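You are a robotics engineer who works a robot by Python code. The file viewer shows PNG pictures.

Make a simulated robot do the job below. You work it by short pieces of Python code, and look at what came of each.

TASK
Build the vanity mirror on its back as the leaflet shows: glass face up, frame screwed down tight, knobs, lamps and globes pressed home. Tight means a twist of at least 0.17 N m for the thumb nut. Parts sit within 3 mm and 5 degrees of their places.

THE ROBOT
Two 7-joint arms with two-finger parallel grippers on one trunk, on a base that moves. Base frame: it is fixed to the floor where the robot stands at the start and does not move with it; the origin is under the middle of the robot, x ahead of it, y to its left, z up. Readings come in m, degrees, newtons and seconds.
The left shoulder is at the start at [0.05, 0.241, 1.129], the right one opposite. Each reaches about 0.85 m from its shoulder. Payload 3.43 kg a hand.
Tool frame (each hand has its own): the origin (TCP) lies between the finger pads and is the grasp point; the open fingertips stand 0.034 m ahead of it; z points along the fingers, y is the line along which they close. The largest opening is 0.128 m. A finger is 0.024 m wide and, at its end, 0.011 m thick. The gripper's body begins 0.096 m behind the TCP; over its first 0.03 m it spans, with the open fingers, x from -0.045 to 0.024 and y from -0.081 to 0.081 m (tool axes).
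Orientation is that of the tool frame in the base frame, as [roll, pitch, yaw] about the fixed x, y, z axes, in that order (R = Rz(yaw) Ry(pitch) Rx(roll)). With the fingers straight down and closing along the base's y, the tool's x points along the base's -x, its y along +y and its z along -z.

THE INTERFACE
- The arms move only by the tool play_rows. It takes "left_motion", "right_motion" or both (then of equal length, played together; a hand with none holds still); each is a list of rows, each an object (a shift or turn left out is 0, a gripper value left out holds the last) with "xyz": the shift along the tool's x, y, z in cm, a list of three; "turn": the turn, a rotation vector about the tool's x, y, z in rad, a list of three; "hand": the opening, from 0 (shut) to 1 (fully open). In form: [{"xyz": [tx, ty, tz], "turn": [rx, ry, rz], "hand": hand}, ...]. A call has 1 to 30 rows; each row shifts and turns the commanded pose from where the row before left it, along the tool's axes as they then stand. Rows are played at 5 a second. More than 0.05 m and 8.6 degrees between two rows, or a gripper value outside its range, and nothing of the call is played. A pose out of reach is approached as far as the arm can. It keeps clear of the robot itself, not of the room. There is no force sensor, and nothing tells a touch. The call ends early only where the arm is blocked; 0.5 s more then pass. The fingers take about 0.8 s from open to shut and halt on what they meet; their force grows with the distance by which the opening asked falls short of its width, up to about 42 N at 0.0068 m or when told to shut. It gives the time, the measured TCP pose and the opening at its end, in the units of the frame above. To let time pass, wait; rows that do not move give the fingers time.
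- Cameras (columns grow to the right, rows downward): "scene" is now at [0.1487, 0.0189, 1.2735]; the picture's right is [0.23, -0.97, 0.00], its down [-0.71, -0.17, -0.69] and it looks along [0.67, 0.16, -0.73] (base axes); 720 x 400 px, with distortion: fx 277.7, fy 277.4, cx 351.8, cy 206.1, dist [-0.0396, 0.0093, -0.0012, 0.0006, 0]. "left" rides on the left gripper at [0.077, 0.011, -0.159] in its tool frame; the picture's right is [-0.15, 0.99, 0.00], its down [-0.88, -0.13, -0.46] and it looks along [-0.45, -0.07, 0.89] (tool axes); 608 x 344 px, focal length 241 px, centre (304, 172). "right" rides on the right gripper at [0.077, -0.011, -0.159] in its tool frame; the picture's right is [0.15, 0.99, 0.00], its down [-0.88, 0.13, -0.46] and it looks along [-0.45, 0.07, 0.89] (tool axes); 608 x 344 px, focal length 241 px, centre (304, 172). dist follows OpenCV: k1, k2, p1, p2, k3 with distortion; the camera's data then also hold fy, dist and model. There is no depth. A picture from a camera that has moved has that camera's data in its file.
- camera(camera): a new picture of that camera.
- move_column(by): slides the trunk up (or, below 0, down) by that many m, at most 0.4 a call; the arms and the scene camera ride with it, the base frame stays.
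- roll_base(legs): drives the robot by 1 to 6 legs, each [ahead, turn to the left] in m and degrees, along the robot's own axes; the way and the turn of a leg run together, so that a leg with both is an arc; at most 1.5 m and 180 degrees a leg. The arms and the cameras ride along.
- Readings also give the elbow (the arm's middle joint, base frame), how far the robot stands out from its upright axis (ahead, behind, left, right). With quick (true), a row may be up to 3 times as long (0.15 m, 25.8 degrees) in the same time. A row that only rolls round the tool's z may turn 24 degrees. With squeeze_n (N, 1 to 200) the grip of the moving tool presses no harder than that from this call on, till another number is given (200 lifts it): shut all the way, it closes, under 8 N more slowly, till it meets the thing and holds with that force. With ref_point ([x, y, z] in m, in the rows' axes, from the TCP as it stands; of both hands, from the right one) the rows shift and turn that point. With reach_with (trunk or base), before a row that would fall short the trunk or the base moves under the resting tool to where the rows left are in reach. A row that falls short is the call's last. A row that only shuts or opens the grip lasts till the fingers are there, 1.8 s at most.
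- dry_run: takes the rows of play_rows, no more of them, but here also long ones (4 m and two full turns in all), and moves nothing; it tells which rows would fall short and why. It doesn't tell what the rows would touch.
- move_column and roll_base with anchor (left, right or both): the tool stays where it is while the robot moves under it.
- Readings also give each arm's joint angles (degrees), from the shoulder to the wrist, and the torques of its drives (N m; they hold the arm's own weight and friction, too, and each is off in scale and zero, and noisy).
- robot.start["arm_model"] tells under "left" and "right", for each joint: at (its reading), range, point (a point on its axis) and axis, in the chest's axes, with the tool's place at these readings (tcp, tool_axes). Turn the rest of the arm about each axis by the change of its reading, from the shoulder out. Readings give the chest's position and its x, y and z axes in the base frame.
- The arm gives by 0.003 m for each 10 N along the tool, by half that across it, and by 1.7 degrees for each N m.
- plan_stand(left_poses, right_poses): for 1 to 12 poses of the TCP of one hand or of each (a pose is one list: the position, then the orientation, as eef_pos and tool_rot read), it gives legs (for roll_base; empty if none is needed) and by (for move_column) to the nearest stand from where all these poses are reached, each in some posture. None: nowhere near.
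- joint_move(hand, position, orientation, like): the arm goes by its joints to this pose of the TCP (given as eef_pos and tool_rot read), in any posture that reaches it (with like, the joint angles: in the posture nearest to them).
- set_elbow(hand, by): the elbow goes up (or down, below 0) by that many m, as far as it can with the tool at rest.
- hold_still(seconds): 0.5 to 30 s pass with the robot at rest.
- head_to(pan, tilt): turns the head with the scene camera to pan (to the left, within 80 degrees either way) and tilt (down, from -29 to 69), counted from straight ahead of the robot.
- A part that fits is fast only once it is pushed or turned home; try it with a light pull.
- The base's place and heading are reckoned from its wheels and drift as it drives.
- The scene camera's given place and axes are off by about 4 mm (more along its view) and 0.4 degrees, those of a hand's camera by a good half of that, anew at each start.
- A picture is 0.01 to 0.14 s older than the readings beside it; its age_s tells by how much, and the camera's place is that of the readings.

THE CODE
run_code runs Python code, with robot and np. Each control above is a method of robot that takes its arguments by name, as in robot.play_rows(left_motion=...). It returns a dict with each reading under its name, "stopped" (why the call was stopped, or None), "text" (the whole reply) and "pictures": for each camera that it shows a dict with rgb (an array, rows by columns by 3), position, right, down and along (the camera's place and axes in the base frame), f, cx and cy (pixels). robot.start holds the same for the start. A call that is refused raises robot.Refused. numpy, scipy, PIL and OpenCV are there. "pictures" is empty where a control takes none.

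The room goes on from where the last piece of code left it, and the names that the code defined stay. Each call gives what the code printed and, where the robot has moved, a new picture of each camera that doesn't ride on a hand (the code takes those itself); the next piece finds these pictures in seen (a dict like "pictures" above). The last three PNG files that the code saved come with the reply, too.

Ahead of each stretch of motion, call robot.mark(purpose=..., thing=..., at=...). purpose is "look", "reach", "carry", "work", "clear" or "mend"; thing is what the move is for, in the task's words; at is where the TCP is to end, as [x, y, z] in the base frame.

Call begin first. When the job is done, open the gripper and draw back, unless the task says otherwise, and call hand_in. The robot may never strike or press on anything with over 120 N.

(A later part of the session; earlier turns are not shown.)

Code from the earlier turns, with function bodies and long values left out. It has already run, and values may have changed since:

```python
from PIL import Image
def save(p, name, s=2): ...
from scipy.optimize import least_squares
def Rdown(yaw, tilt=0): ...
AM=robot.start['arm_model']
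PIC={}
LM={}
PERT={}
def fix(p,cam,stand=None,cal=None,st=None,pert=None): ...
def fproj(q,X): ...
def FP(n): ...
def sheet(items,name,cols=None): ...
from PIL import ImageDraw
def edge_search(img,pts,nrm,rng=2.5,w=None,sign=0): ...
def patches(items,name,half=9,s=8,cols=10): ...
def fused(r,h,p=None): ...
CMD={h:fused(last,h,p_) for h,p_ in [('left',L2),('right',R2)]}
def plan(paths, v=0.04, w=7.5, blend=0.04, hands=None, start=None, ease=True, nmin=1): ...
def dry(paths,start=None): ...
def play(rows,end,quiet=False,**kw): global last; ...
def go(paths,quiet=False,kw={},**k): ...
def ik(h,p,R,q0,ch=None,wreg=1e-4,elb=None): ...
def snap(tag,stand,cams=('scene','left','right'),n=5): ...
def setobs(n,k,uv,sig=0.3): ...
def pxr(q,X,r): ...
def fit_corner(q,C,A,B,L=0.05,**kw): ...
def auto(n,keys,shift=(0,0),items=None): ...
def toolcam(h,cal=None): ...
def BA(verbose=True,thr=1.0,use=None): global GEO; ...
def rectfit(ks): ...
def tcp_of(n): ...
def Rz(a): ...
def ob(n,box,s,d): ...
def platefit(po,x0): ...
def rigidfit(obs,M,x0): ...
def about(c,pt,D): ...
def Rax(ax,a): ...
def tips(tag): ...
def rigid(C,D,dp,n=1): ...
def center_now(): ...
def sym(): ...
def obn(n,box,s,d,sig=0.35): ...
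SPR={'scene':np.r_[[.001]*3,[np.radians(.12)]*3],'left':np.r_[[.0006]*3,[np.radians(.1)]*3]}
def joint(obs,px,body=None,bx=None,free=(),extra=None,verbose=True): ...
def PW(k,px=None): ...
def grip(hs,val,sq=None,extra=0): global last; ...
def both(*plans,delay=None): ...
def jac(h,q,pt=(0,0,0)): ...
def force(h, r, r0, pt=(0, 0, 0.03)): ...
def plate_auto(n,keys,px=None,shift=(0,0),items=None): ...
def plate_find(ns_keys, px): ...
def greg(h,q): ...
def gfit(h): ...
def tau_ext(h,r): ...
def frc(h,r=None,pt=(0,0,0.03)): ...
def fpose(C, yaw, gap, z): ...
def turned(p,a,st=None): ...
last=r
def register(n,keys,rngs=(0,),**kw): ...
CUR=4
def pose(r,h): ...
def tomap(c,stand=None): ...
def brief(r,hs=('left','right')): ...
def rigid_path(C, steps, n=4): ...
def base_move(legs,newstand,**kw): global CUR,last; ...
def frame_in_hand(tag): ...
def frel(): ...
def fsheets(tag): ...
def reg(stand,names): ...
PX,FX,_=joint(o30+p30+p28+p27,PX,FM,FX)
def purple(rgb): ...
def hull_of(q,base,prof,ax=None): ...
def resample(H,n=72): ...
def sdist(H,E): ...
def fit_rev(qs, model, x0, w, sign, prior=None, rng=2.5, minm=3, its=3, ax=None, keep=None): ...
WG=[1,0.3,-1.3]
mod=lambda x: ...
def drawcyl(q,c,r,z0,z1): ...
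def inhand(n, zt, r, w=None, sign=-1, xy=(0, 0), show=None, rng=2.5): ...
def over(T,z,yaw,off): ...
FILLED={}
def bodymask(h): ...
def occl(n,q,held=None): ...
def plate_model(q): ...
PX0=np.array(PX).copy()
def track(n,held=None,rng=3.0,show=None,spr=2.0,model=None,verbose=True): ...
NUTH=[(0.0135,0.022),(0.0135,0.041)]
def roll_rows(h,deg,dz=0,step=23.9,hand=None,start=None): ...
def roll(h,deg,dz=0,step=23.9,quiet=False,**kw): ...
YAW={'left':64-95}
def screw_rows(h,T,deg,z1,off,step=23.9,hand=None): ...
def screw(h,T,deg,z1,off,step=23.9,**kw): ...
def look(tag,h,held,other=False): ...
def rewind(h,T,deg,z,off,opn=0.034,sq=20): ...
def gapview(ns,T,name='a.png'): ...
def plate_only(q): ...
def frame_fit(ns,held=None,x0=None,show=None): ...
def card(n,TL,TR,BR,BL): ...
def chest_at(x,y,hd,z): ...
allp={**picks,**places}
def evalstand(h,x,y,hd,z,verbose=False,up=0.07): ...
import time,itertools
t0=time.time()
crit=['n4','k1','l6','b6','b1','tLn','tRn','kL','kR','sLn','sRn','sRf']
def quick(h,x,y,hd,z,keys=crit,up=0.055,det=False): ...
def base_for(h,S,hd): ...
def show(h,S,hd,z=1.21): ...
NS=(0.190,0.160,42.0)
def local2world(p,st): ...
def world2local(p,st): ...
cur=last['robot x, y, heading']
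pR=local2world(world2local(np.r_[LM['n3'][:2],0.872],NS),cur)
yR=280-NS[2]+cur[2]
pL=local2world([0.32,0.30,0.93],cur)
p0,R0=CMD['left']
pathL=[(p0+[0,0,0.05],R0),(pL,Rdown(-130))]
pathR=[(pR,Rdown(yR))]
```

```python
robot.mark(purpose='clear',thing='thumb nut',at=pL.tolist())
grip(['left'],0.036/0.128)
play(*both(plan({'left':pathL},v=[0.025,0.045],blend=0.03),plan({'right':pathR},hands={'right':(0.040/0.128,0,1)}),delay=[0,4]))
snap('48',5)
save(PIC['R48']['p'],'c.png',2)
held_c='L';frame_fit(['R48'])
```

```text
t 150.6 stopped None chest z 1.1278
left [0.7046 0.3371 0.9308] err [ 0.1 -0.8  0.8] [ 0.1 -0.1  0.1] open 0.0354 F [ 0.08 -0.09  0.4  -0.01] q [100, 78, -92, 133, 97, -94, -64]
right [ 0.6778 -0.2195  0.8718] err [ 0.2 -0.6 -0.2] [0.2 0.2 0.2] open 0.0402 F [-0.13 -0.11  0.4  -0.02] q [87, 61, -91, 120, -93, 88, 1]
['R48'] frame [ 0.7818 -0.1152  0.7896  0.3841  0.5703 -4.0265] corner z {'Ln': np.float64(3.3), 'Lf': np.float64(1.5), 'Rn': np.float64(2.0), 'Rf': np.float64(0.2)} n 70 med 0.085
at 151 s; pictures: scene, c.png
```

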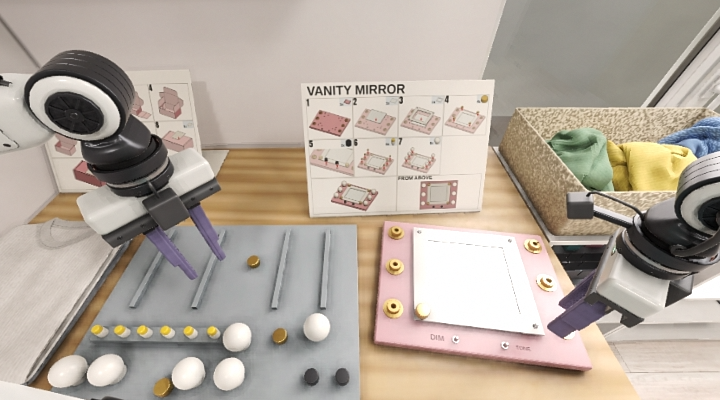

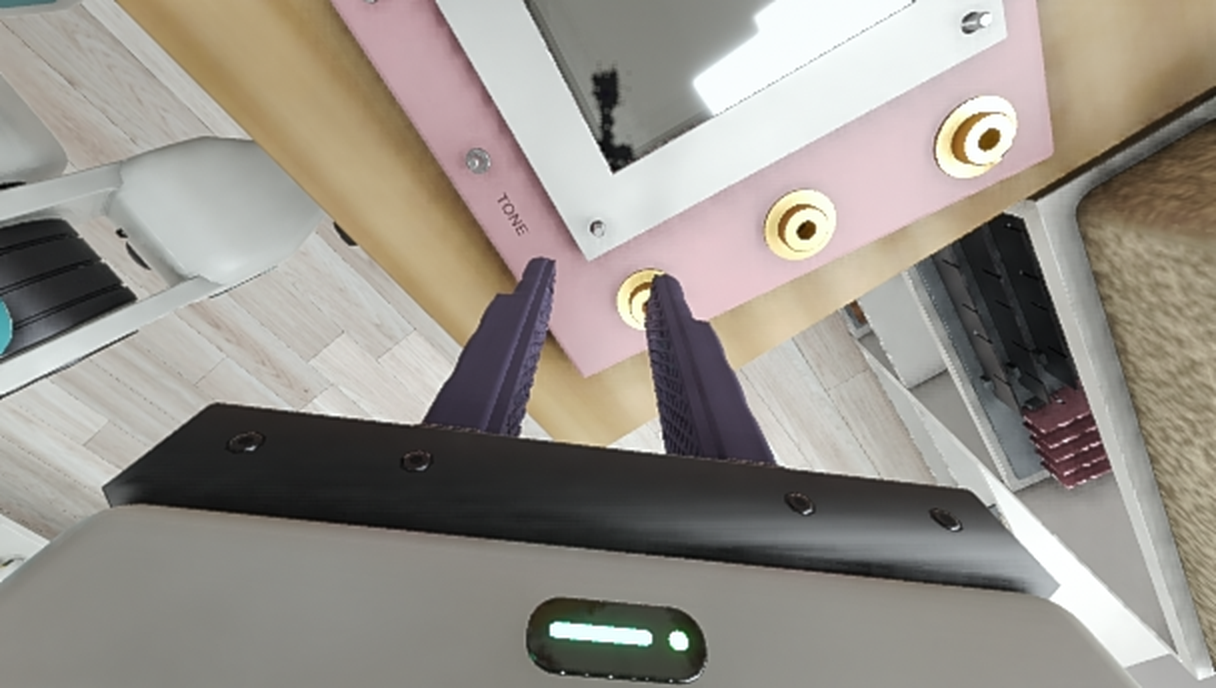

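```python
ob=plate_auto('S48',['sLn','sLm','sLf','sRm','sRf'])+plate_auto('R48',['sRm','sRf']);PERT.pop('R48',None);_=joint(ob,PX);print(PX)
robot.mark(purpose='reach',thing='thumb nut',at=[0.6447,0.228,0.806])
z0={h:fused(last,h)[0][2] for h in CMD}
r=robot.move_column(by=0.075);last=r
dzs=np.mean([fused(r,h)[0][2]-z0[h] for h in CMD]);print(dzs)
for h in CMD: CMD[h]=(CMD[h][0]+[0,0,dzs],CMD[h][1])
base_move([[-0.166,-29.2],[0,80.5]],6)
brief(last)
snap('49',6)
save(PIC['R49']['p'],'c.png',2);save(PIC['S49']['p'],'a.png',2)
```

```text
plate [ 0.7816 -0.1162 -3.8526  0.001 ] rms 0.07 []
[ 0.7818 -0.1156 -3.8026  0.0012]
0.07394662574853172
[0.1912, 0.162, 41.7] None
t 157.6 stopped None chest z 1.2035
left [0.2252 0.5986 1.0057] err [ 0.6 -0.8  1.8] [ 0.  -0.   0.1] open 0.0354 F [ 0.08 -0.04  0.62 -0.02] q [101, 77, -93, 133, 97, -94, -64]
right [0.6432 0.2319 0.9471] err [0.4 1.1 1.2] [0.  0.3 0.4] open 0.0402 F [ 0.06 -0.03 -0.47  0.06] q [88, 61, -91, 120, -92, 88, 1]
at 158 s; pictures: scene, c.png, a.png
```

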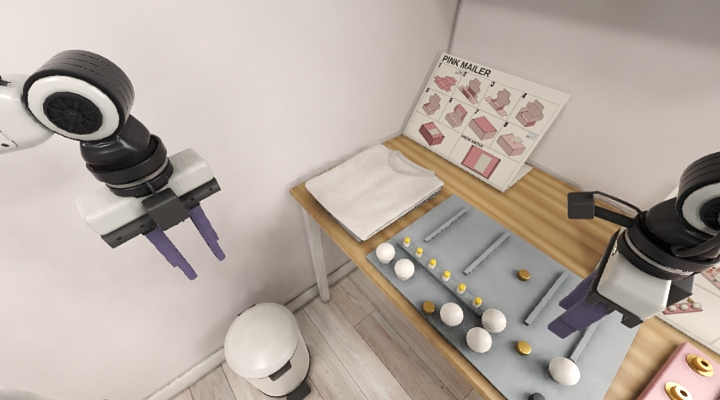

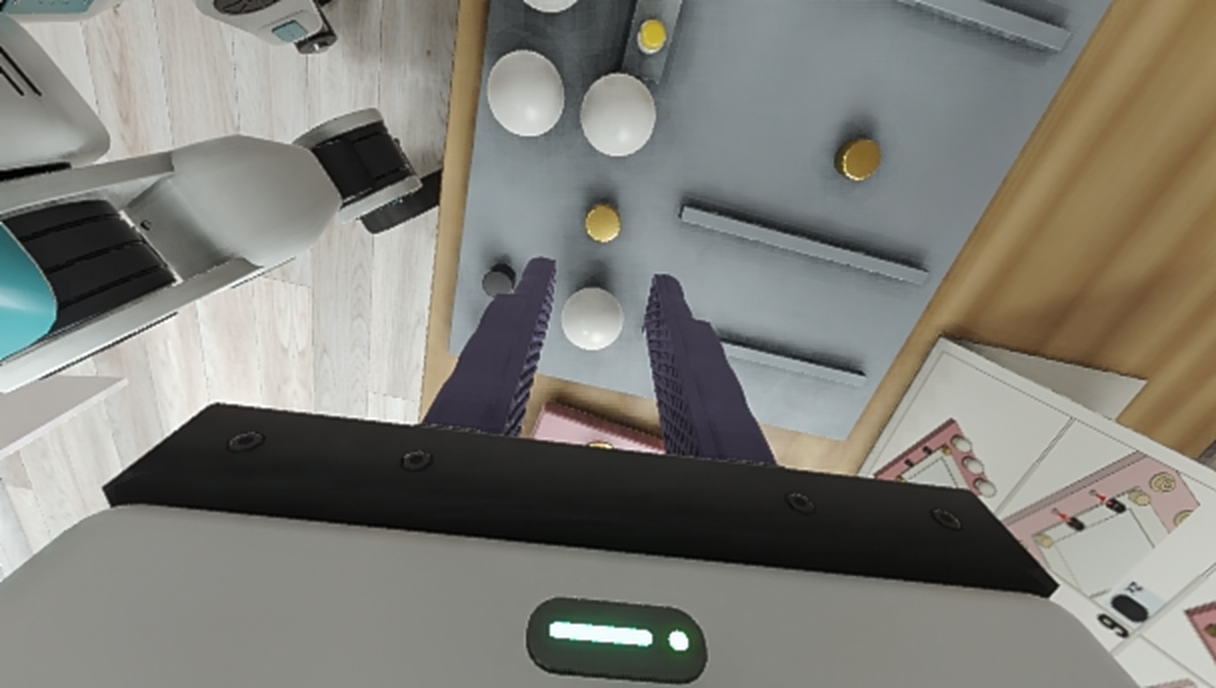

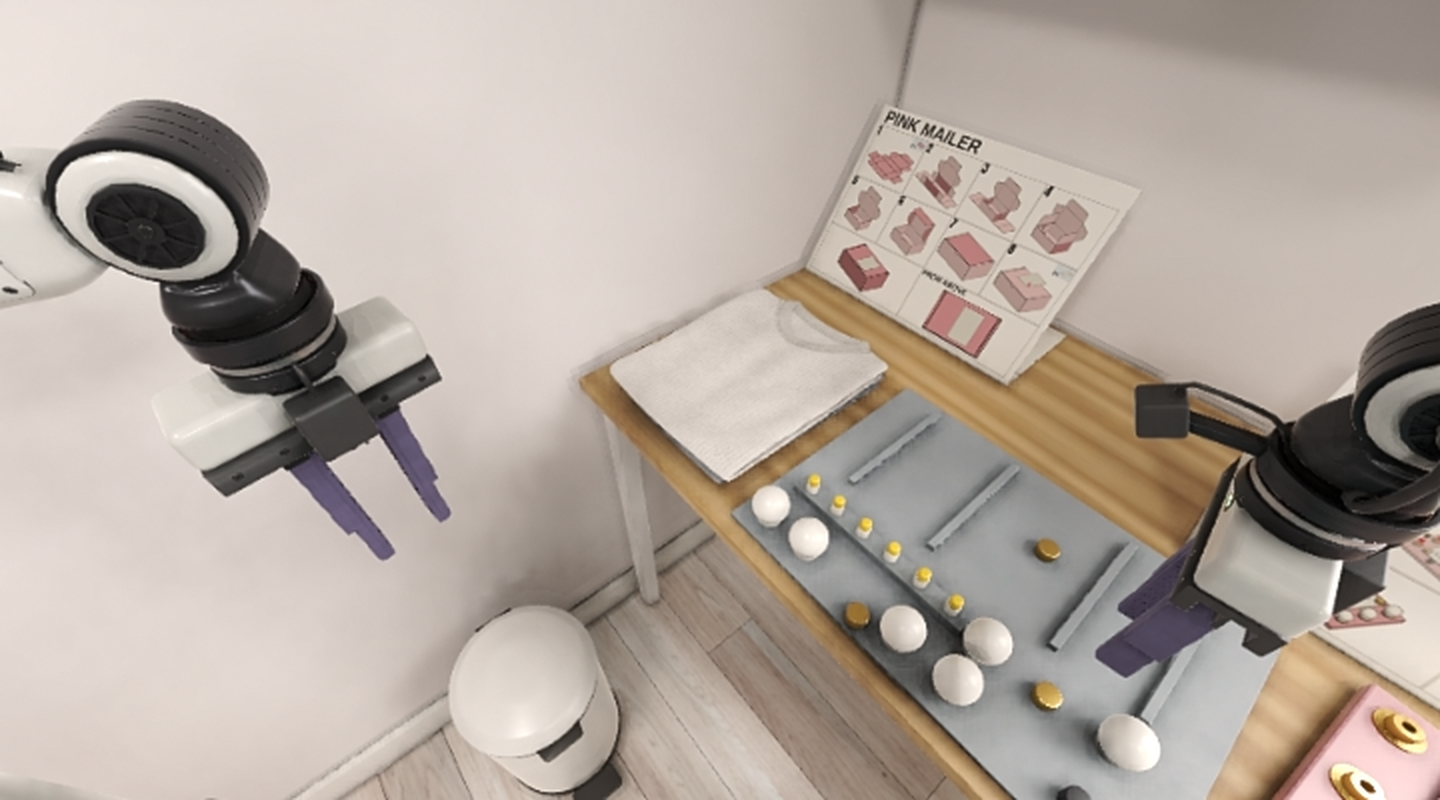

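```python
for it_ in range(2):
    items=[]
    auto('S49',['b1','b2','b3','b4','b5','b6'],items=items);auto('R49',['b1','b2','b3'],items=items)
    reg(6,['S49','R49'])
def nut_at(n,k,z=0.7815,r=0.0119,items=None):
    q=FP(n);x,it,st=fit_rev([q],lambda x:(np.r_[x[:2],0],[(r,z),(r,z-0.011)]),LM[k][:2],WG,-1)
    if items is not None: items+=it
    return x,st
for n,k in [('R49','n3'),('R49','n1'),('S49','n3'),('S49','n1'),('S49','n4')]: print(n,k,nut_at(n,k,items=items),LM[k])
patches(items,'a.png',half=24,s=5,cols=5);print(tcp_of('R49')[0],CMD['right'][0])
```

```text
stand 6 [ 2.1713 -2.4263] -0.12015871936132005 cost 0.4 9
stand 6 [ 2.1691 -2.4147] -0.11841898956146261 cost 0.4 9
R49 n3 (array([0.6452, 0.2276]), (72, 0.34016748130275165)) [0.6447 0.228  0.7803]
R49 n1 (array([0.7878, 0.3202]), (72, 0.2771903140311643)) [0.7875 0.3199 0.7803]
S49 n3 (array([0.645 , 0.2283]), (72, 0.6795935332770505)) [0.6447 0.228  0.7803]
S49 n1 (array([0.7876, 0.3202]), (72, 0.34802385773687033)) [0.7875 0.3199 0.7803]
S49 n4 (array([0.5559, 0.3919]), (72, 0.3537173374887079)) [0.5537 0.3917 0.7803]
[0.6458 0.2302 0.947 ] [0.6428 0.2308 0.9459]
at 158 s; pictures: a.png
```

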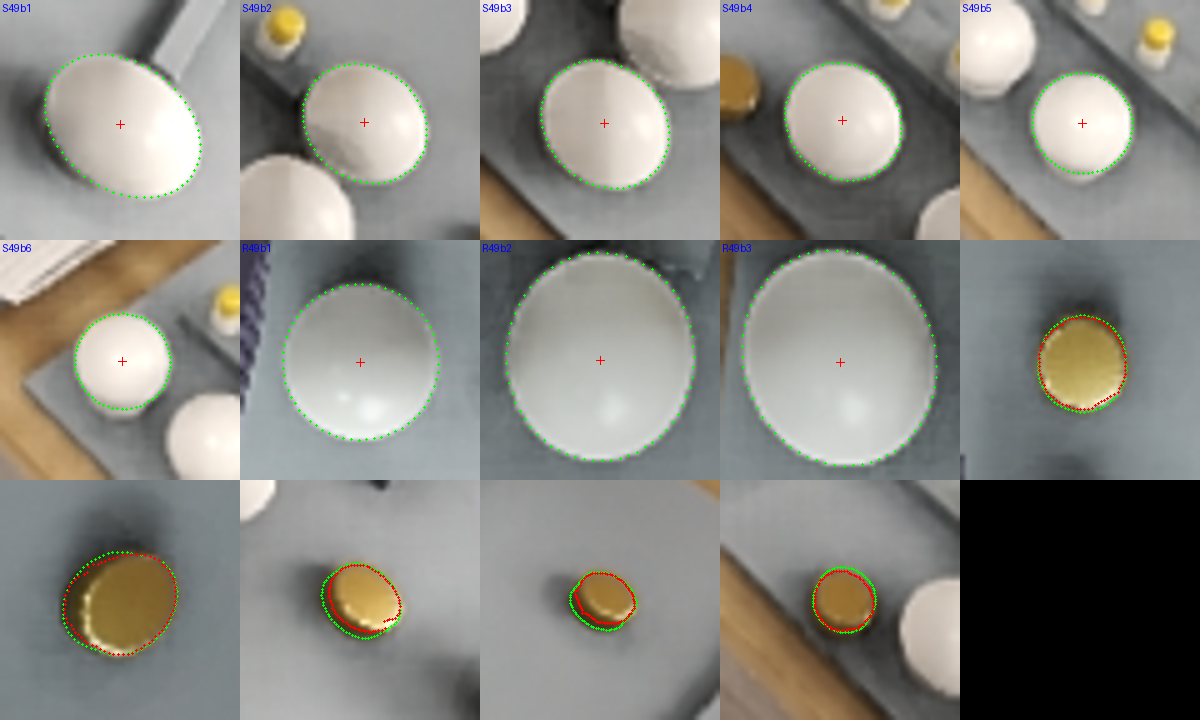

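```python
H='right';held_c='R'
CMD[H]=tcp_of('R49')
tgt=np.array([0.645,0.2278,0.8061])
go({H:[(tgt+[0,0,0.04],Rdown(280)),(tgt,Rdown(280))]},v=[0.035,0.015],blend=0.015)
r=grip([H],0.0,sq=30);brief(r,(H,))
def tcam(n):
    t=dict(toolcam(PIC[n]['cam']));t['rgb']=PIC[n]['p']['rgb'];return t
def nut_in(n,items=None):
    x,it,st=fit_rev([tcam(n)],lambda x:(np.r_[x[:2],0],[(0.0117,0.0245),(0.0117,0.036)]),[0,0],WG,-1)
    if items is not None: items+=it
    print(n,'nut in hand',(x*1e3).round(2),st);return np.r_[x,0]
snap('50',6,cams=('right',));items=[]
for n in ['L32','L33','L40','R50']: x=nut_in(n,items)
patches(items,'a.png',half=22,s=7)
auto('R50',['b2','b3','b1']);reg(6,['S49','R49','R50']);print(tcp_of('R50')[0])
save(PIC['R50']['p'],'c.png',2)
```

```text
t 159.4 stopped None chest z 1.2034
right [0.646  0.2273 0.8061] err [ 1.  -0.5  0. ] [ 0.2 -0.1 -0.1] open 0.0402 F [ 0.09  0.17 -0.68  0.06] q [73, 57, -101, 113, -109, 71, 2]
t 161.9 stopped None chest z 1.2033
right [0.6453 0.2265 0.8067] err [ 0.3 -1.3  0.6] [ 0.2  0.  -0.1] open 0.0222 F [ 0.09 -0.05  0.11 -0.  ] q [73, 57, -100, 113, -109, 71, 2]
L32 nut in hand [-1.23  0.26] (44, 0.15690059276512291)
L33 nut in hand [-0.95  0.47] (39, 0.32515154192431)
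L40 nut in hand [-1.09  0.28] (40, 0.2631795861477214)
R50 nut in hand [ 0.68 -0.25] (45, 0.36216906728740994)
stand 6 [ 1.6774 -1.5042] -0.07772645912484756 cost 3.1 12
[0.645  0.2277 0.8066]
at 162 s; pictures: scene, a.png, c.png
```

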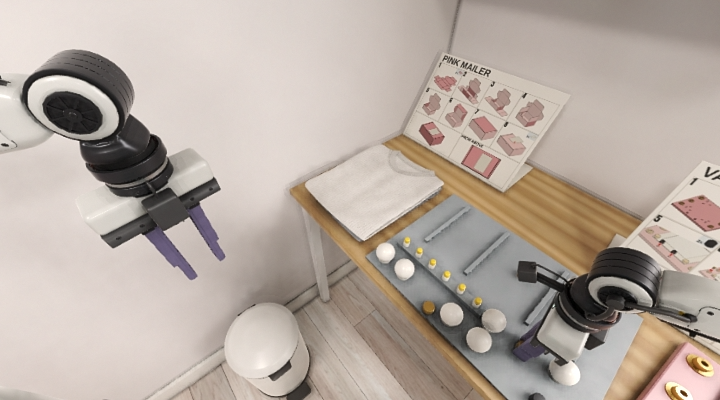

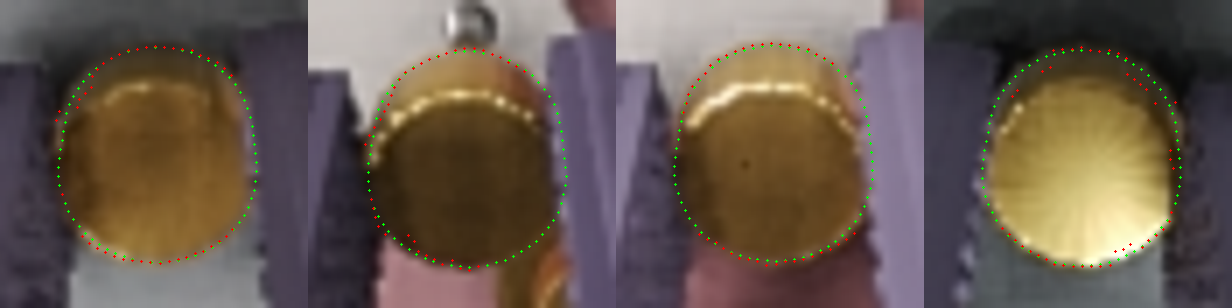

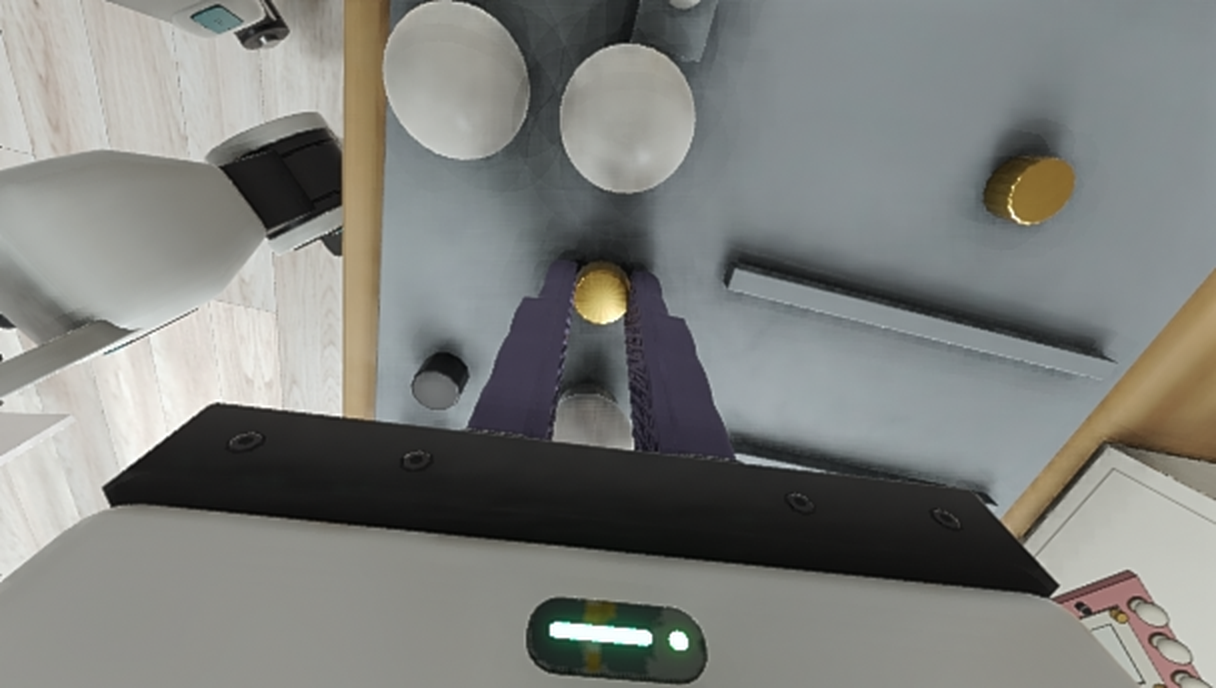

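```python
FILLED['tLn']=[(0.0125,0.788),(0.0125,0.802)]
def yaw_for(h,p,j7,yaw0):
    q=np.array(last[h+'_joint angles']);y=yaw0
    for _ in range(4):
        q,e=ik(h,p,Rdown(y),q);y+=(q[6]-j7)*(1 if h=='right' else -1)*0.95
    return y,ik(h,p,Rdown(y),q)
T=PW('tRf');print(T)
y,(qq,e)=yaw_for(H,np.r_[T[:2],0.828],-160,300);print(y,qq.round(),e)
NOFF=np.array([0.0007,-0.0002,0]);CMD[H]=tcp_of('R50')
def carry(h,T,zh,yaw0,yaw1,off,zc=0.875,vz=0.03,v=0.045,hands=None,via=None,**kw):
    p0=CMD[h][0];end=over(T,zh,yaw1,off);a=np.r_[p0[:2],zc];b=np.r_[end[0][:2],max(zc,zh+0.012)]
    mids=[a+(b-a)*0.5] if via is None else [np.r_[via[:2],(a[2]+b[2])/2]]
    path=[(a,Rdown(yaw0)),(mids[0],Rdown((yaw0+yaw1)/2)),(b,Rdown(yaw1)),end]
    r=go({h:path},v=[vz,v,v,0.02],blend=0.025,hands=hands,**kw);YAW[h]=yaw1;return r
robot.mark(purpose='carry',thing='thumb nut',at=[float(T[0]),float(T[1]),0.828])
carry(H,T,0.864,280,round(y),NOFF)
snap('51',6,cams=('right','scene'));track('R51',NUTH,show='c.png');items=[];x=nut_in('R51',items)
q=FP('R51');items.append((q,'t',fproj(q,T)[0],drawcyl(q,T,0.003,0.7879,T[2])));patches(items,'a.png',half=20,s=12)
print(tcp_of('R51')[0],(tcp_of('R51')[1]*CMD[H][1].inv()).as_rotvec(degrees=True),CMD[H][0])
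```

```text
[ 0.8663 -0.2173  0.7956]
343.41916487804065 [  74.   93. -107.   59.  -71.   63. -160.] 1.4401913904849673e-08
t 165.5 stopped None chest z 1.1996
right [ 0.8656 -0.2182  0.8651] err [-1.3 -0.9  1.1] [-0.1 -0.2 -0.4] open 0.0222 F [-0.4   0.29  1.01  0.02] q [74, 97, -98, 64, -77, 69, -156]
R51 pert mm [ 2. -1. -1.] deg [-0.14 -0.36 -0.18] n [105, 112, 0, 56] med 0.28 bias [ 0.03  0.08  0.   -0.06  0.  ]
R51 nut in hand [ 0.83 -0.47] (29, 0.3085607419258786)
[ 0.8647 -0.2167  0.8659] [-0.4969 -0.3117 -0.3451] [ 0.867  -0.2173  0.864 ]
at 165 s; pictures: scene, c.png, a.png
```

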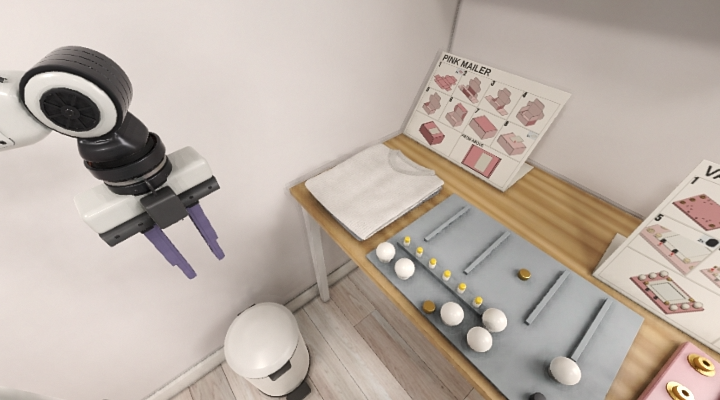

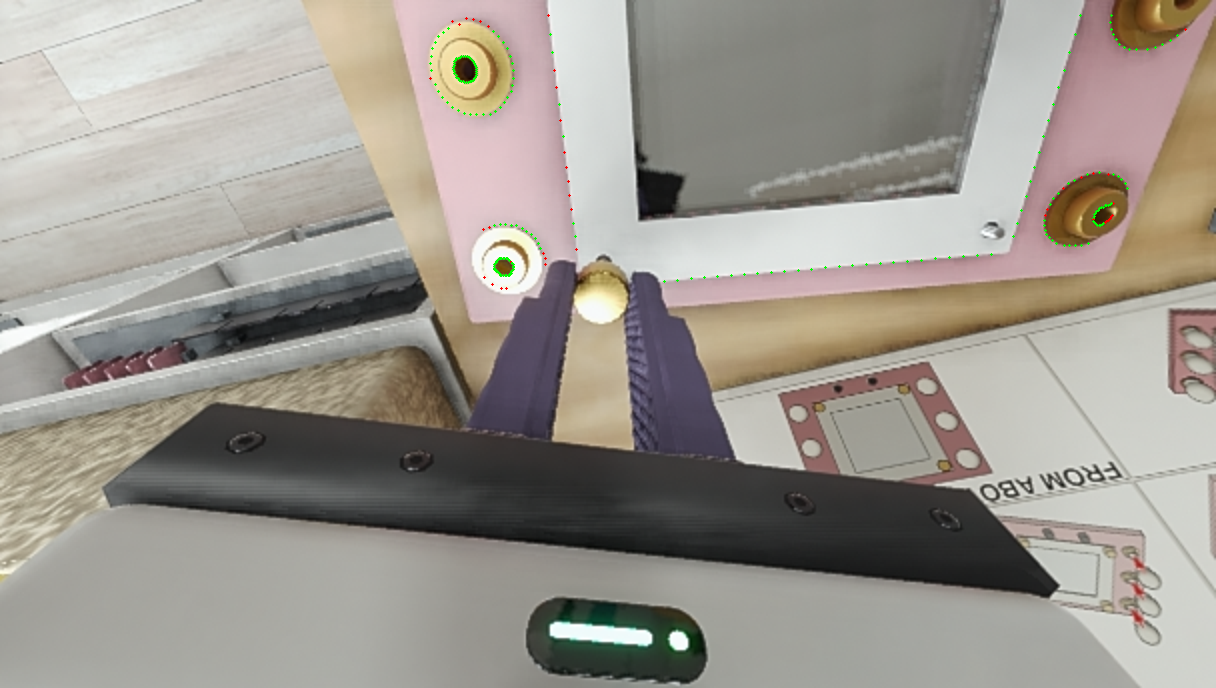

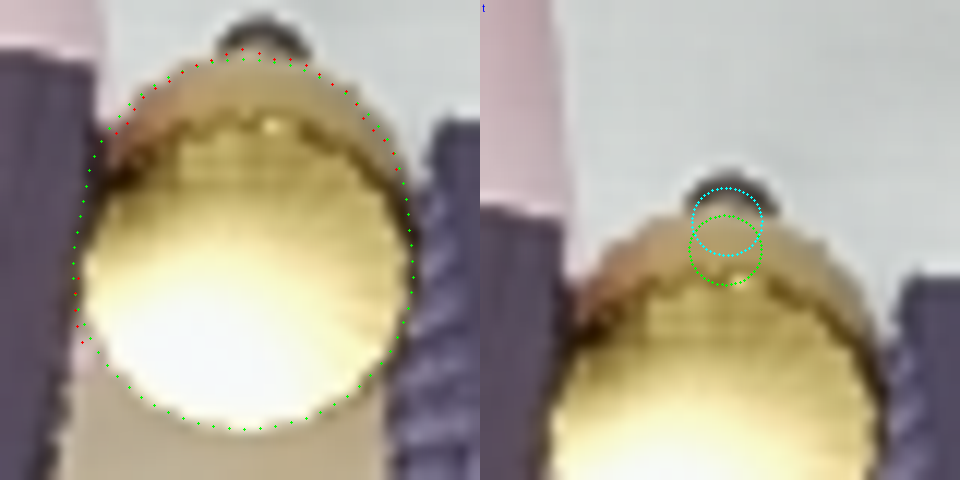

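```python
FREL=np.zeros(3)
def track2(ns,held=None,rng=3.0,show=None,spr=1.0,sp=(0.002,0.002,0.4),verbose=True,update=True):
    # camera perts + planar plate shift + planar frame shift
    global PX,FREL
    ns=[ns] if isinstance(ns,str) else ns
    gs=['fl','ho','wa','fr'];m=len(ns);v=np.zeros(6*m+6+4*m);c=np.array([PX[0],PX[1],0]);v[6*m+3:6*m+6]=FREL
    cam=lambda i,v:fix(PIC[ns[i]]['p'],PIC[ns[i]]['cam'],PIC[ns[i]]['stand'],pert=v[6*i:6*i+6])
    def mv(X,gi,v):
        a=v[6*m:6*m+3];b=v[6*m+3:6*m+6];Y=Rz(a[2]).apply(X-c)+c+[a[0],a[1],0];k=gi==3
        if k.any(): Y[k]=Rz(a[2]+b[2]).apply(X[k]-c)+c+[a[0]+b[0],a[1]+b[1],0]
        return Y
    for it in range(3):
        DD=[]
        for i,n in enumerate(ns):
            q=cam(i,v);mk=occl(n,q,held if n[0]==held_c else None);D=[];b=v[6*m+6+4*i:][:4]
            for g,X,T_,O,w,sg in plate_model(q):
                if not len(X): continue
                if g=='wa': X=X-O*0.0005
                gi=np.full(len(X),gs.index(g));Y=mv(X,gi,v)
                uv=fproj(q,Y);t=fproj(q,Y+T_*1e-4)-uv;N=np.c_[t[:,1],-t[:,0]];N/=np.linalg.norm(N,axis=1)[:,None];N*=np.sign(((fproj(q,Y+O*1e-4)-uv)*N).sum(1))[:,None]
                u=np.round(uv).astype(int);ok=(u[:,0]>4)&(u[:,1]>4)&(u[:,0]<mk.shape[1]-5)&(u[:,1]<mk.shape[0]-5);ok[ok]=~mk[u[ok,1],u[ok,0]]
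                if g=='fl' and ok.any():   # skip blown-out flanges
                    ins=np.round(uv-N*2).astype(int).clip(0,[mk.shape[1]-1,mk.shape[0]-1]);ok&=q['rgb'][ins[:,1],ins[:,0],2]<175
                if not ok.any(): continue
                X,uv,N,gi=X[ok],uv[ok]+N[ok]*b[gs.index(g)],N[ok],gi[ok];d,mm=edge_search(q['rgb'],uv,N,rng if it==0 else 1.5,w,sg);ok=mm>3
                D.append((gi[ok],X[ok],(uv+N*d[:,None])[ok],N[ok]))
            DD.append([np.concatenate([d[j] for d in D]) for j in range(4)])
        def f(v,det=False):
            es=[((E-fproj(cam(i,v),mv(X,gi,v)))*N).sum(1)-v[6*m+6+4*i:][:4][gi] for i,(gi,X,E,N) in enumerate(DD)]
            if det: return es
            e=np.concatenate(es)/0.6;e=np.sign(e)*np.sqrt(np.log1p((e/(1 if it else 2))**2))*(1 if it else 2)
            return np.concatenate([e*0.7]+[v[6*i:6*i+6]/(SPR[PIC[n]['cam']]*spr) for i,n in enumerate(ns)]+[v[6*m:6*m+3]/sp,(v[6*m+3:6*m+6]-FREL)/[5e-4,5e-4,0.2],v[6*m+6:]/0.2])
        v=least_squares(f,v,x_scale=np.r_[[1e-3]*(6*m),[1e-3,1e-3,.3]*2,[1]*(4*m)]).x
    es=f(v,True)
    for i,n in enumerate(ns):
        PERT[n]=v[6*i:6*i+6]
        if verbose: print(n,'pert',(PERT[n][:3]*1e3).round(1),np.degrees(PERT[n][3:]).round(2),'n',np.bincount(DD[i][0],minlength=4).tolist(),'med',np.median(np.abs(es[i])).round(2),'bias',v[6*m+6+4*i:][:4].round(2))
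    PX=np.array(PX)+np.r_[v[6*m:6*m+3],0];FREL=v[6*m+3:6*m+6].copy()
    if verbose: print('plate shift',(v[6*m:6*m+2]*1e3).round(1),v[6*m+2].round(2),'PX',PX,'frame',(FREL[:2]*1e3).round(1),FREL[2].round(2))
    if show:
        q=FP(ns[0]);im=Image.fromarray(q['rgb']).resize((q['rgb'].shape[1]*2,q['rgb'].shape[0]*2),Image.BICUBIC);d=ImageDraw.Draw(im)
        for (u,w_),ee in zip(DD[0][2],es[0]): d.ellipse([2*u,2*w_,2*u+2,2*w_+2],fill='lime' if abs(ee)<0.6 else 'red')
        im.save(show)
track2('R51',NUTH,show='c.png');T=PW('tRf')
q=FP('R51');patches([(q,k,fproj(q,PW(k))[0],drawcyl(q,PW(k),0.003,0.7879,T[2])) for k in ('tRf','tLf')],'a.png',half=14,s=14)
print(T,tcp_of('R51')[0],(tcp_of('R51')[1]*CMD[H][1].inv()).as_rotvec(degrees=True),CMD[H][0])
```

```text
R51 pert [ 0.  -0.3  0.4] [-0.03 -0.08 -0.05] n [83, 111, 0, 56] med 0.19 bias [-0.04  0.04  0.    0.09]
plate shift [ 0.7 -0.5] -0.02 PX [ 0.7826 -0.1161 -3.8211  0.0012] frame [-0.6 -0.5] -0.06
[ 0.867  -0.2178  0.7956] [ 0.8654 -0.218   0.8648] [-0.1781 -0.2445 -0.3352] [ 0.867  -0.2173  0.864 ]
at 165 s; pictures: c.png, a.png
```

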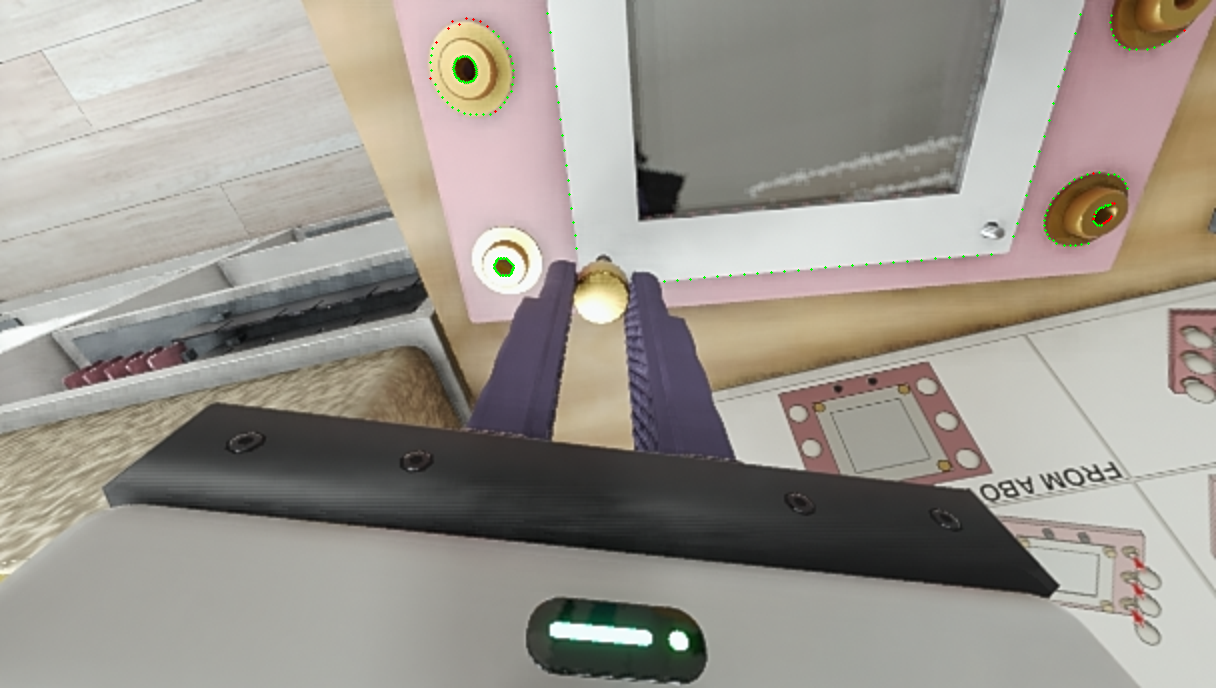

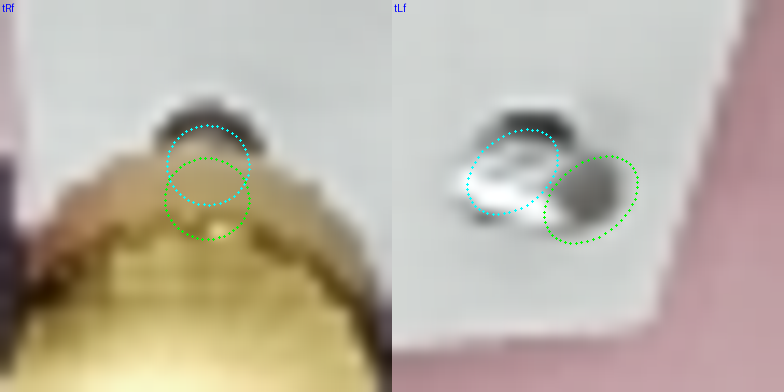

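```python
NOFF=np.array([0.0008,-0.0003,0]);CMD[H]=tcp_of('R51');y=YAW[H]+8;YAW[H]=y
go({H:[over(T,0.842,y,NOFF),over(T,0.8270,y,NOFF)]},v=[0.012,0.005],blend=0.004)
def look(tag,h,held,**k):
    n=h[0].upper()+tag;snap(tag,CUR,cams=(h,));track2(n,held,verbose=False,**k);p,R=tcp_of(n)
    print('vis',p,'err',((p-CMD[h][0])*1e3).round(1),(R*CMD[h][1].inv()).as_rotvec(degrees=True).round(2),'PX',PX[:3]);return p,R
look('52',H,NUTH,sp=(3e-4,3e-4,0.05));print({k:v for k,v in last.items() if 'allow' in k})
sheet([(PIC['R52']['p'],(260,110,340,180),7)],'a.png')
```

```text
t 166.9 stopped None chest z 1.1999
right [ 0.8677 -0.2186  0.8292] err [-0.  -1.   2.2] [0.  0.1 0.2] open 0.0222 F [ 1.54  2.09 -8.11  0.05] q [70, 93, -102, 59, -71, 63, -168]
vis [ 0.8678 -0.2181  0.8291] err [-0.  -0.4  2.1] [-0.    0.05  0.28] PX [ 0.7826 -0.1162 -3.8141]
{"right joints allow a turn about the tool's z of": [340.0, 0.0]}
at 167 s; pictures: scene, a.png
```

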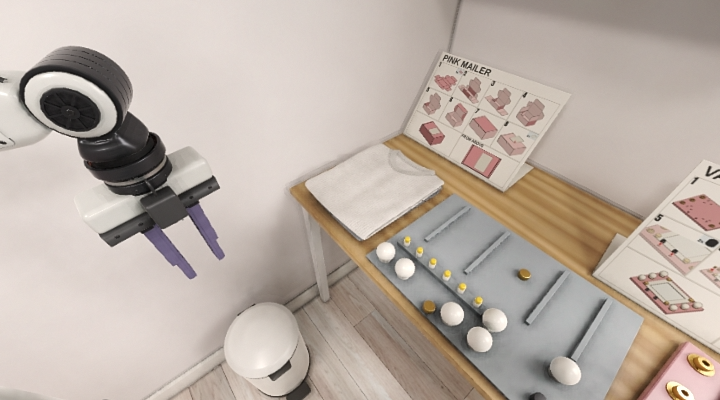

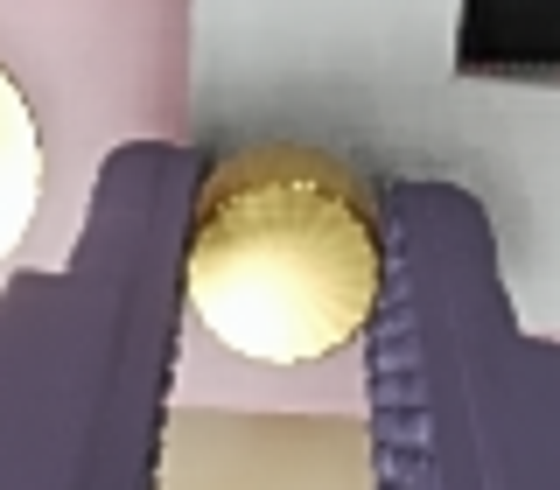

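```python
robot.mark(purpose='work',thing='thumb nut',at=[float(T[0]),float(T[1]),0.826])
Tc=T+[0,-0.0002,0]
r=screw(H,Tc,334,0.8272,NOFF,squeeze_n=18)
look('53',H,NUTH,sp=(3e-4,3e-4,0.05));x=nut_in('R53')
NOFF=np.zeros(3)
for z in (0.8275,0.8270):
    rewind(H,Tc,334,z,NOFF,sq=18);screw(H,Tc,334,z-0.0009,NOFF)
look('54',H,NUTH,sp=(3e-4,3e-4,0.05));x=nut_in('R54')
sheet([(PIC[n]['p'],(260,110,340,180),7) for n in ('R53','R54')],'a.png')
```

```text
t 170.2 stopped None chest z 1.1997
right [ 0.8675 -0.2175  0.8297] err [-0.1 -0.   2.5] [-0.1  0.2  0.2] open 0.0223 F [ 1.46  1.62 -5.37 -0.03] q [50, 93, -85, 59, -69, 62, 166]
tau7 0.18 ext 0.044
vis [ 0.8677 -0.2176  0.8286] err [ 0.1 -0.1  1.4] [-0.13  0.12  0.28] PX [ 0.7826 -0.1161 -3.817 ]
R53 nut in hand [ 0.9  -0.34] (42, 0.161258891788571)
t 175.1 stopped None chest z 1.2002
right [ 0.8679 -0.218   0.8277] err [ 1.  -0.   0.2] [-0.   0.   0.1] open 0.0229 F [-0.64  2.44 -0.71 -0.01] q [42, 93, -77, 60, -68, 61, -168]
t 178.5 stopped None chest z 1.2002
right [ 0.8656 -0.218   0.8256] err [-1.3  0.  -1. ] [-0.1  0.5 -0.3] open 0.0225 F [ 3.14  2.26 -3.69  0.11] q [28, 93, -64, 59, -67, 61, 166]
tau7 0.03 ext -0.106
t 183.7 stopped None chest z 1.2009
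right [ 0.8668 -0.2171  0.8273] err [-0.1  0.9  0.3] [-0.1  0.4  0.5] open 0.0233 F [-0.42  2.63 -1.28  0.  ] q [25, 93, -62, 59, -67, 61, -169]
t 186.9 stopped None chest z 1.2003
right [ 0.8665 -0.218   0.8261] err [-0.4 -0.   0. ] [-0.1  0.5  0.1] open 0.0227 F [ 3.66  2.8  -3.7  -0.03] q [14, 93, -52, 59, -65, 61, 165]
tau7 0.16 ext 0.024
vis [ 0.8663 -0.218   0.8247] err [-0.7  0.1 -1.4] [-0.17  0.51  0.13] PX [ 0.7826 -0.116  -3.8119]
R54 nut in hand [-1.59 -0.31] (42, 0.17525200529849486)
at 187 s; pictures: scene, a.png
```

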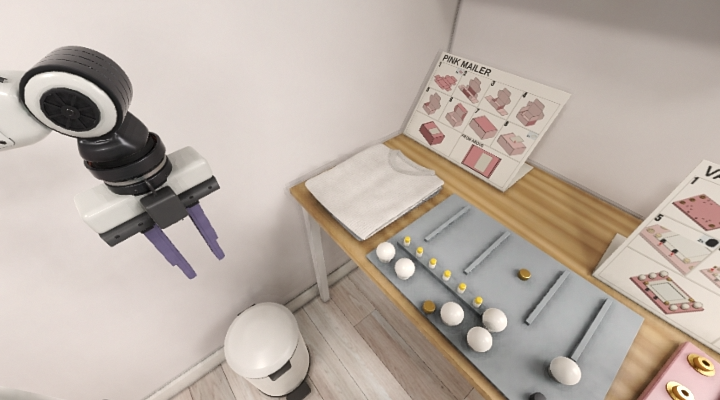

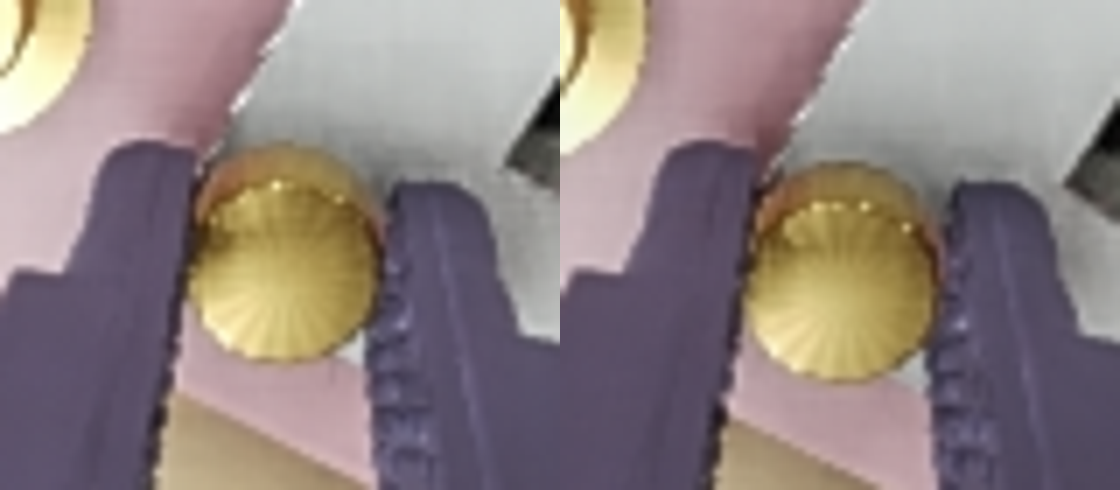

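```python
print(last['right_elbow'],last['stands out'],last['chest position'])
def nut_z(n,T):
    x,it,st=fit_rev([FP(n)],lambda x:(np.r_[T[:2],x[0]],[(0.0117,0),(0.0117,-0.0115)]),[0.803],WG,-1);return round(x[0],4),st
for n in ['R52','R53','R54']: print(n,nut_z(n,T))
for n in ['L37','L40','L43','L44','L45','L46','L47']: print(n,nut_z(n,PW('tLn',PX0)))
r=robot.camera(camera='scene');print([k for k in r.keys()], r.get('right_joint torques'),last['right_joint torques'])
r=robot.dry_run(right_motion=[{'xyz':[0,0,0]}]);print(r.get('right_joint torques'))
save(seen['scene'],'a.png',2)
```

```text
[0.6025, -0.2094, 1.203] [0.39, 0.28, 0.602, 0.802] [0.1894, 0.1608, 1.2003]
R52 (np.float64(0.8053), (44, 0.712373244749692))
R53 (np.float64(0.8036), (42, 0.2630861156960438))
R54 (np.float64(0.8018), (42, 0.14667109099563017))
L37 (np.float64(0.8042), (45, 0.12899159127955825))
L40 (np.float64(0.8042), (40, 0.18028057172649414))
L43 (np.float64(0.8037), (40, 0.17723990682747875))
L44 (np.float64(0.8027), (40, 0.17951961612023237))
L45 (np.float64(0.8017), (39, 0.11648726182267038))
L46 (np.float64(0.8016), (72, 0.1900770355433597))
L47 (np.float64(0.8003), (57, 0.1317676411156577))
['stopped', 'text', 'taken', 'pictures'] None [5.57, 12.75, 5.26, -2.28, 0.66, -1.02, 0.16]
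None
at 187 s; pictures: scene, a.png
```

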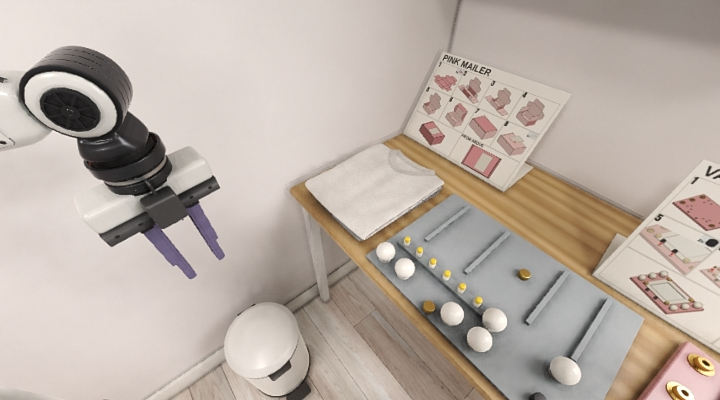

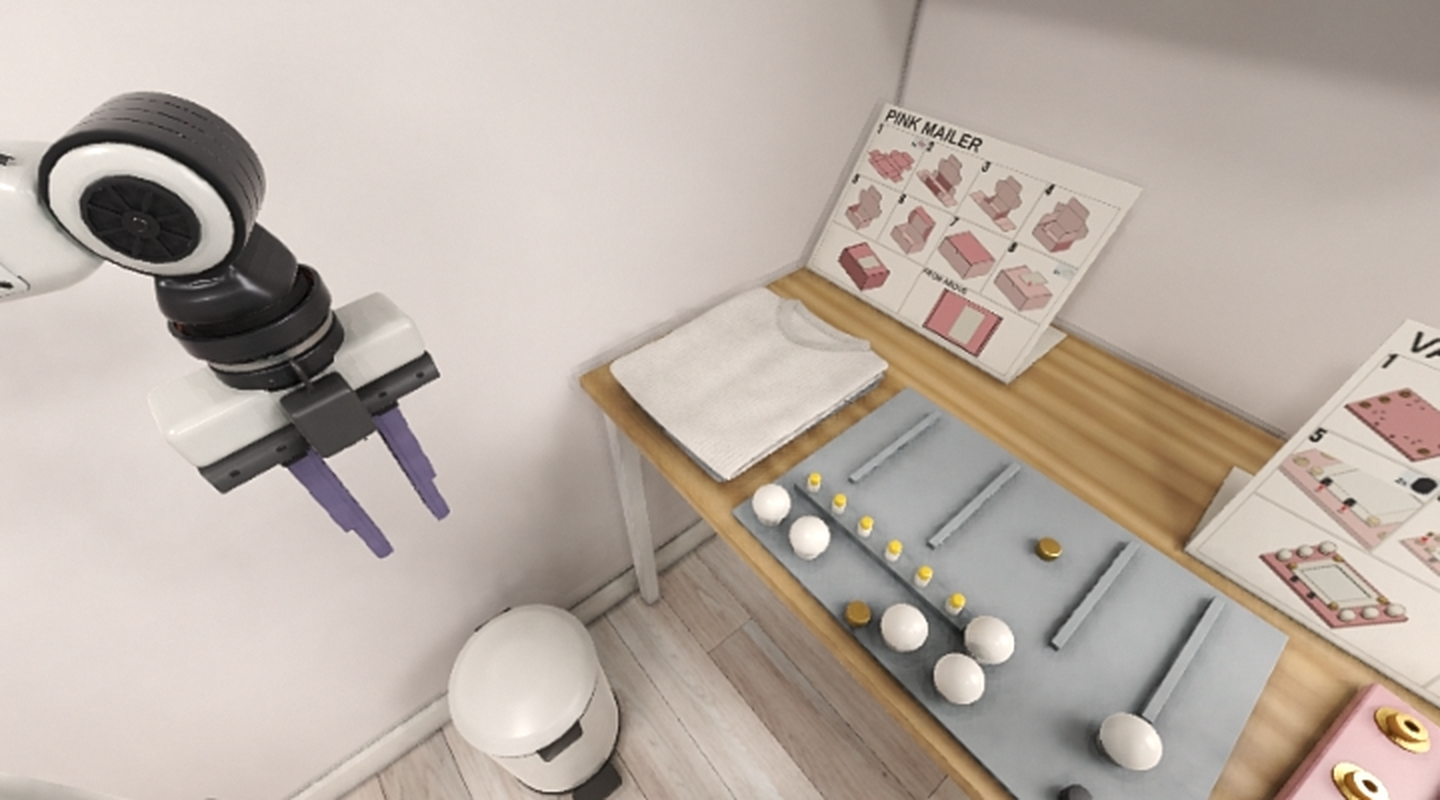

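```python
Tc=T+[0.0002,-0.0001,0]
rewind(H,Tc,334,0.8276,NOFF,sq=18)
tot=0
for d in (167,48,48,48,23):
    r=screw(H,Tc,d,CMD[H][0][2]-d/360*0.0008,NOFF);tot+=d
    if tau_ext(H,r)[6]>0.25: break
print(tot)
look('55',H,NUTH,sp=(3e-4,3e-4,0.05));print(nut_z('R55',T));frame_fit(['R55'],NUTH)
save(PIC['R55']['p'],'c.png',2)
```

```text
t 192.2 stopped None chest z 1.2004
right [ 0.8675 -0.2171  0.8253] err [ 0.4  0.8 -2.3] [0.  0.1 0.1] open 0.0232 F [-0.56  2.97 -0.72  0.04] q [16, 93, -54, 59, -65, 60, -169]
t 194.2 stopped None chest z 1.2004
right [ 0.8672 -0.2169  0.8249] err [ 0.1  1.  -2.3] [-0.1  0.5  0. ] open 0.0226 F [ 1.99  2.37 -3.8  -0.04] q [11, 93, -49, 59, -65, 60, -2]
tau7 0.19 ext 0.054
t 195.2 stopped None chest z 1.2004
right [ 0.867  -0.2173  0.8248] err [-0.1  0.6 -2.3] [-0.1  0.4  0.2] open 0.0226 F [ 1.05  2.57 -1.59 -0.07] q [10, 93, -48, 59, -65, 60, 46]
tau7 0.21 ext 0.074
t 196.3 stopped None chest z 1.2004
right [ 0.8664 -0.2186  0.8249] err [-0.7 -0.7 -2.1] [0.  0.4 0. ] open 0.0226 F [ 2.2   3.95 -2.1  -0.14] q [8, 93, -47, 59, -64, 60, 94]
tau7 0.27 ext 0.134
t 197.2 stopped None chest z 1.2004
right [ 0.8662 -0.217   0.8248] err [-0.9  0.9 -2.1] [-0.1  0.1  0.6] open 0.023 F [-0.18  1.66 -1.5  -0.08] q [6, 94, -46, 59, -64, 59, 142]
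tau7 0.21 ext 0.074
t 197.9 stopped None chest z 1.2004
right [ 0.8679 -0.2171  0.8251] err [ 0.8  0.8 -1.8] [-0.1  0.1  0.4] open 0.0227 F [-1.32  2.37 -0.89  0.03] q [6, 94, -45, 59, -64, 59, 165]
tau7 0.1 ext -0.036
334
vis [ 0.8685 -0.2171  0.8245] err [ 1.3  0.8 -2.3] [-0.18  0.02  0.42] PX [ 0.7825 -0.116  -3.803 ]
(np.float64(0.801), (42, 0.14387762959564848))
['R55'] frame [ 0.7822 -0.115   0.788  -0.2315  0.1659 -3.8898] corner z {'Ln': np.float64(-0.1), 'Lf': np.float64(-0.6), 'Rn': np.float64(0.7), 'Rf': np.float64(0.2)} n 54 med 0.075
at 198 s; pictures: scene, c.png
```

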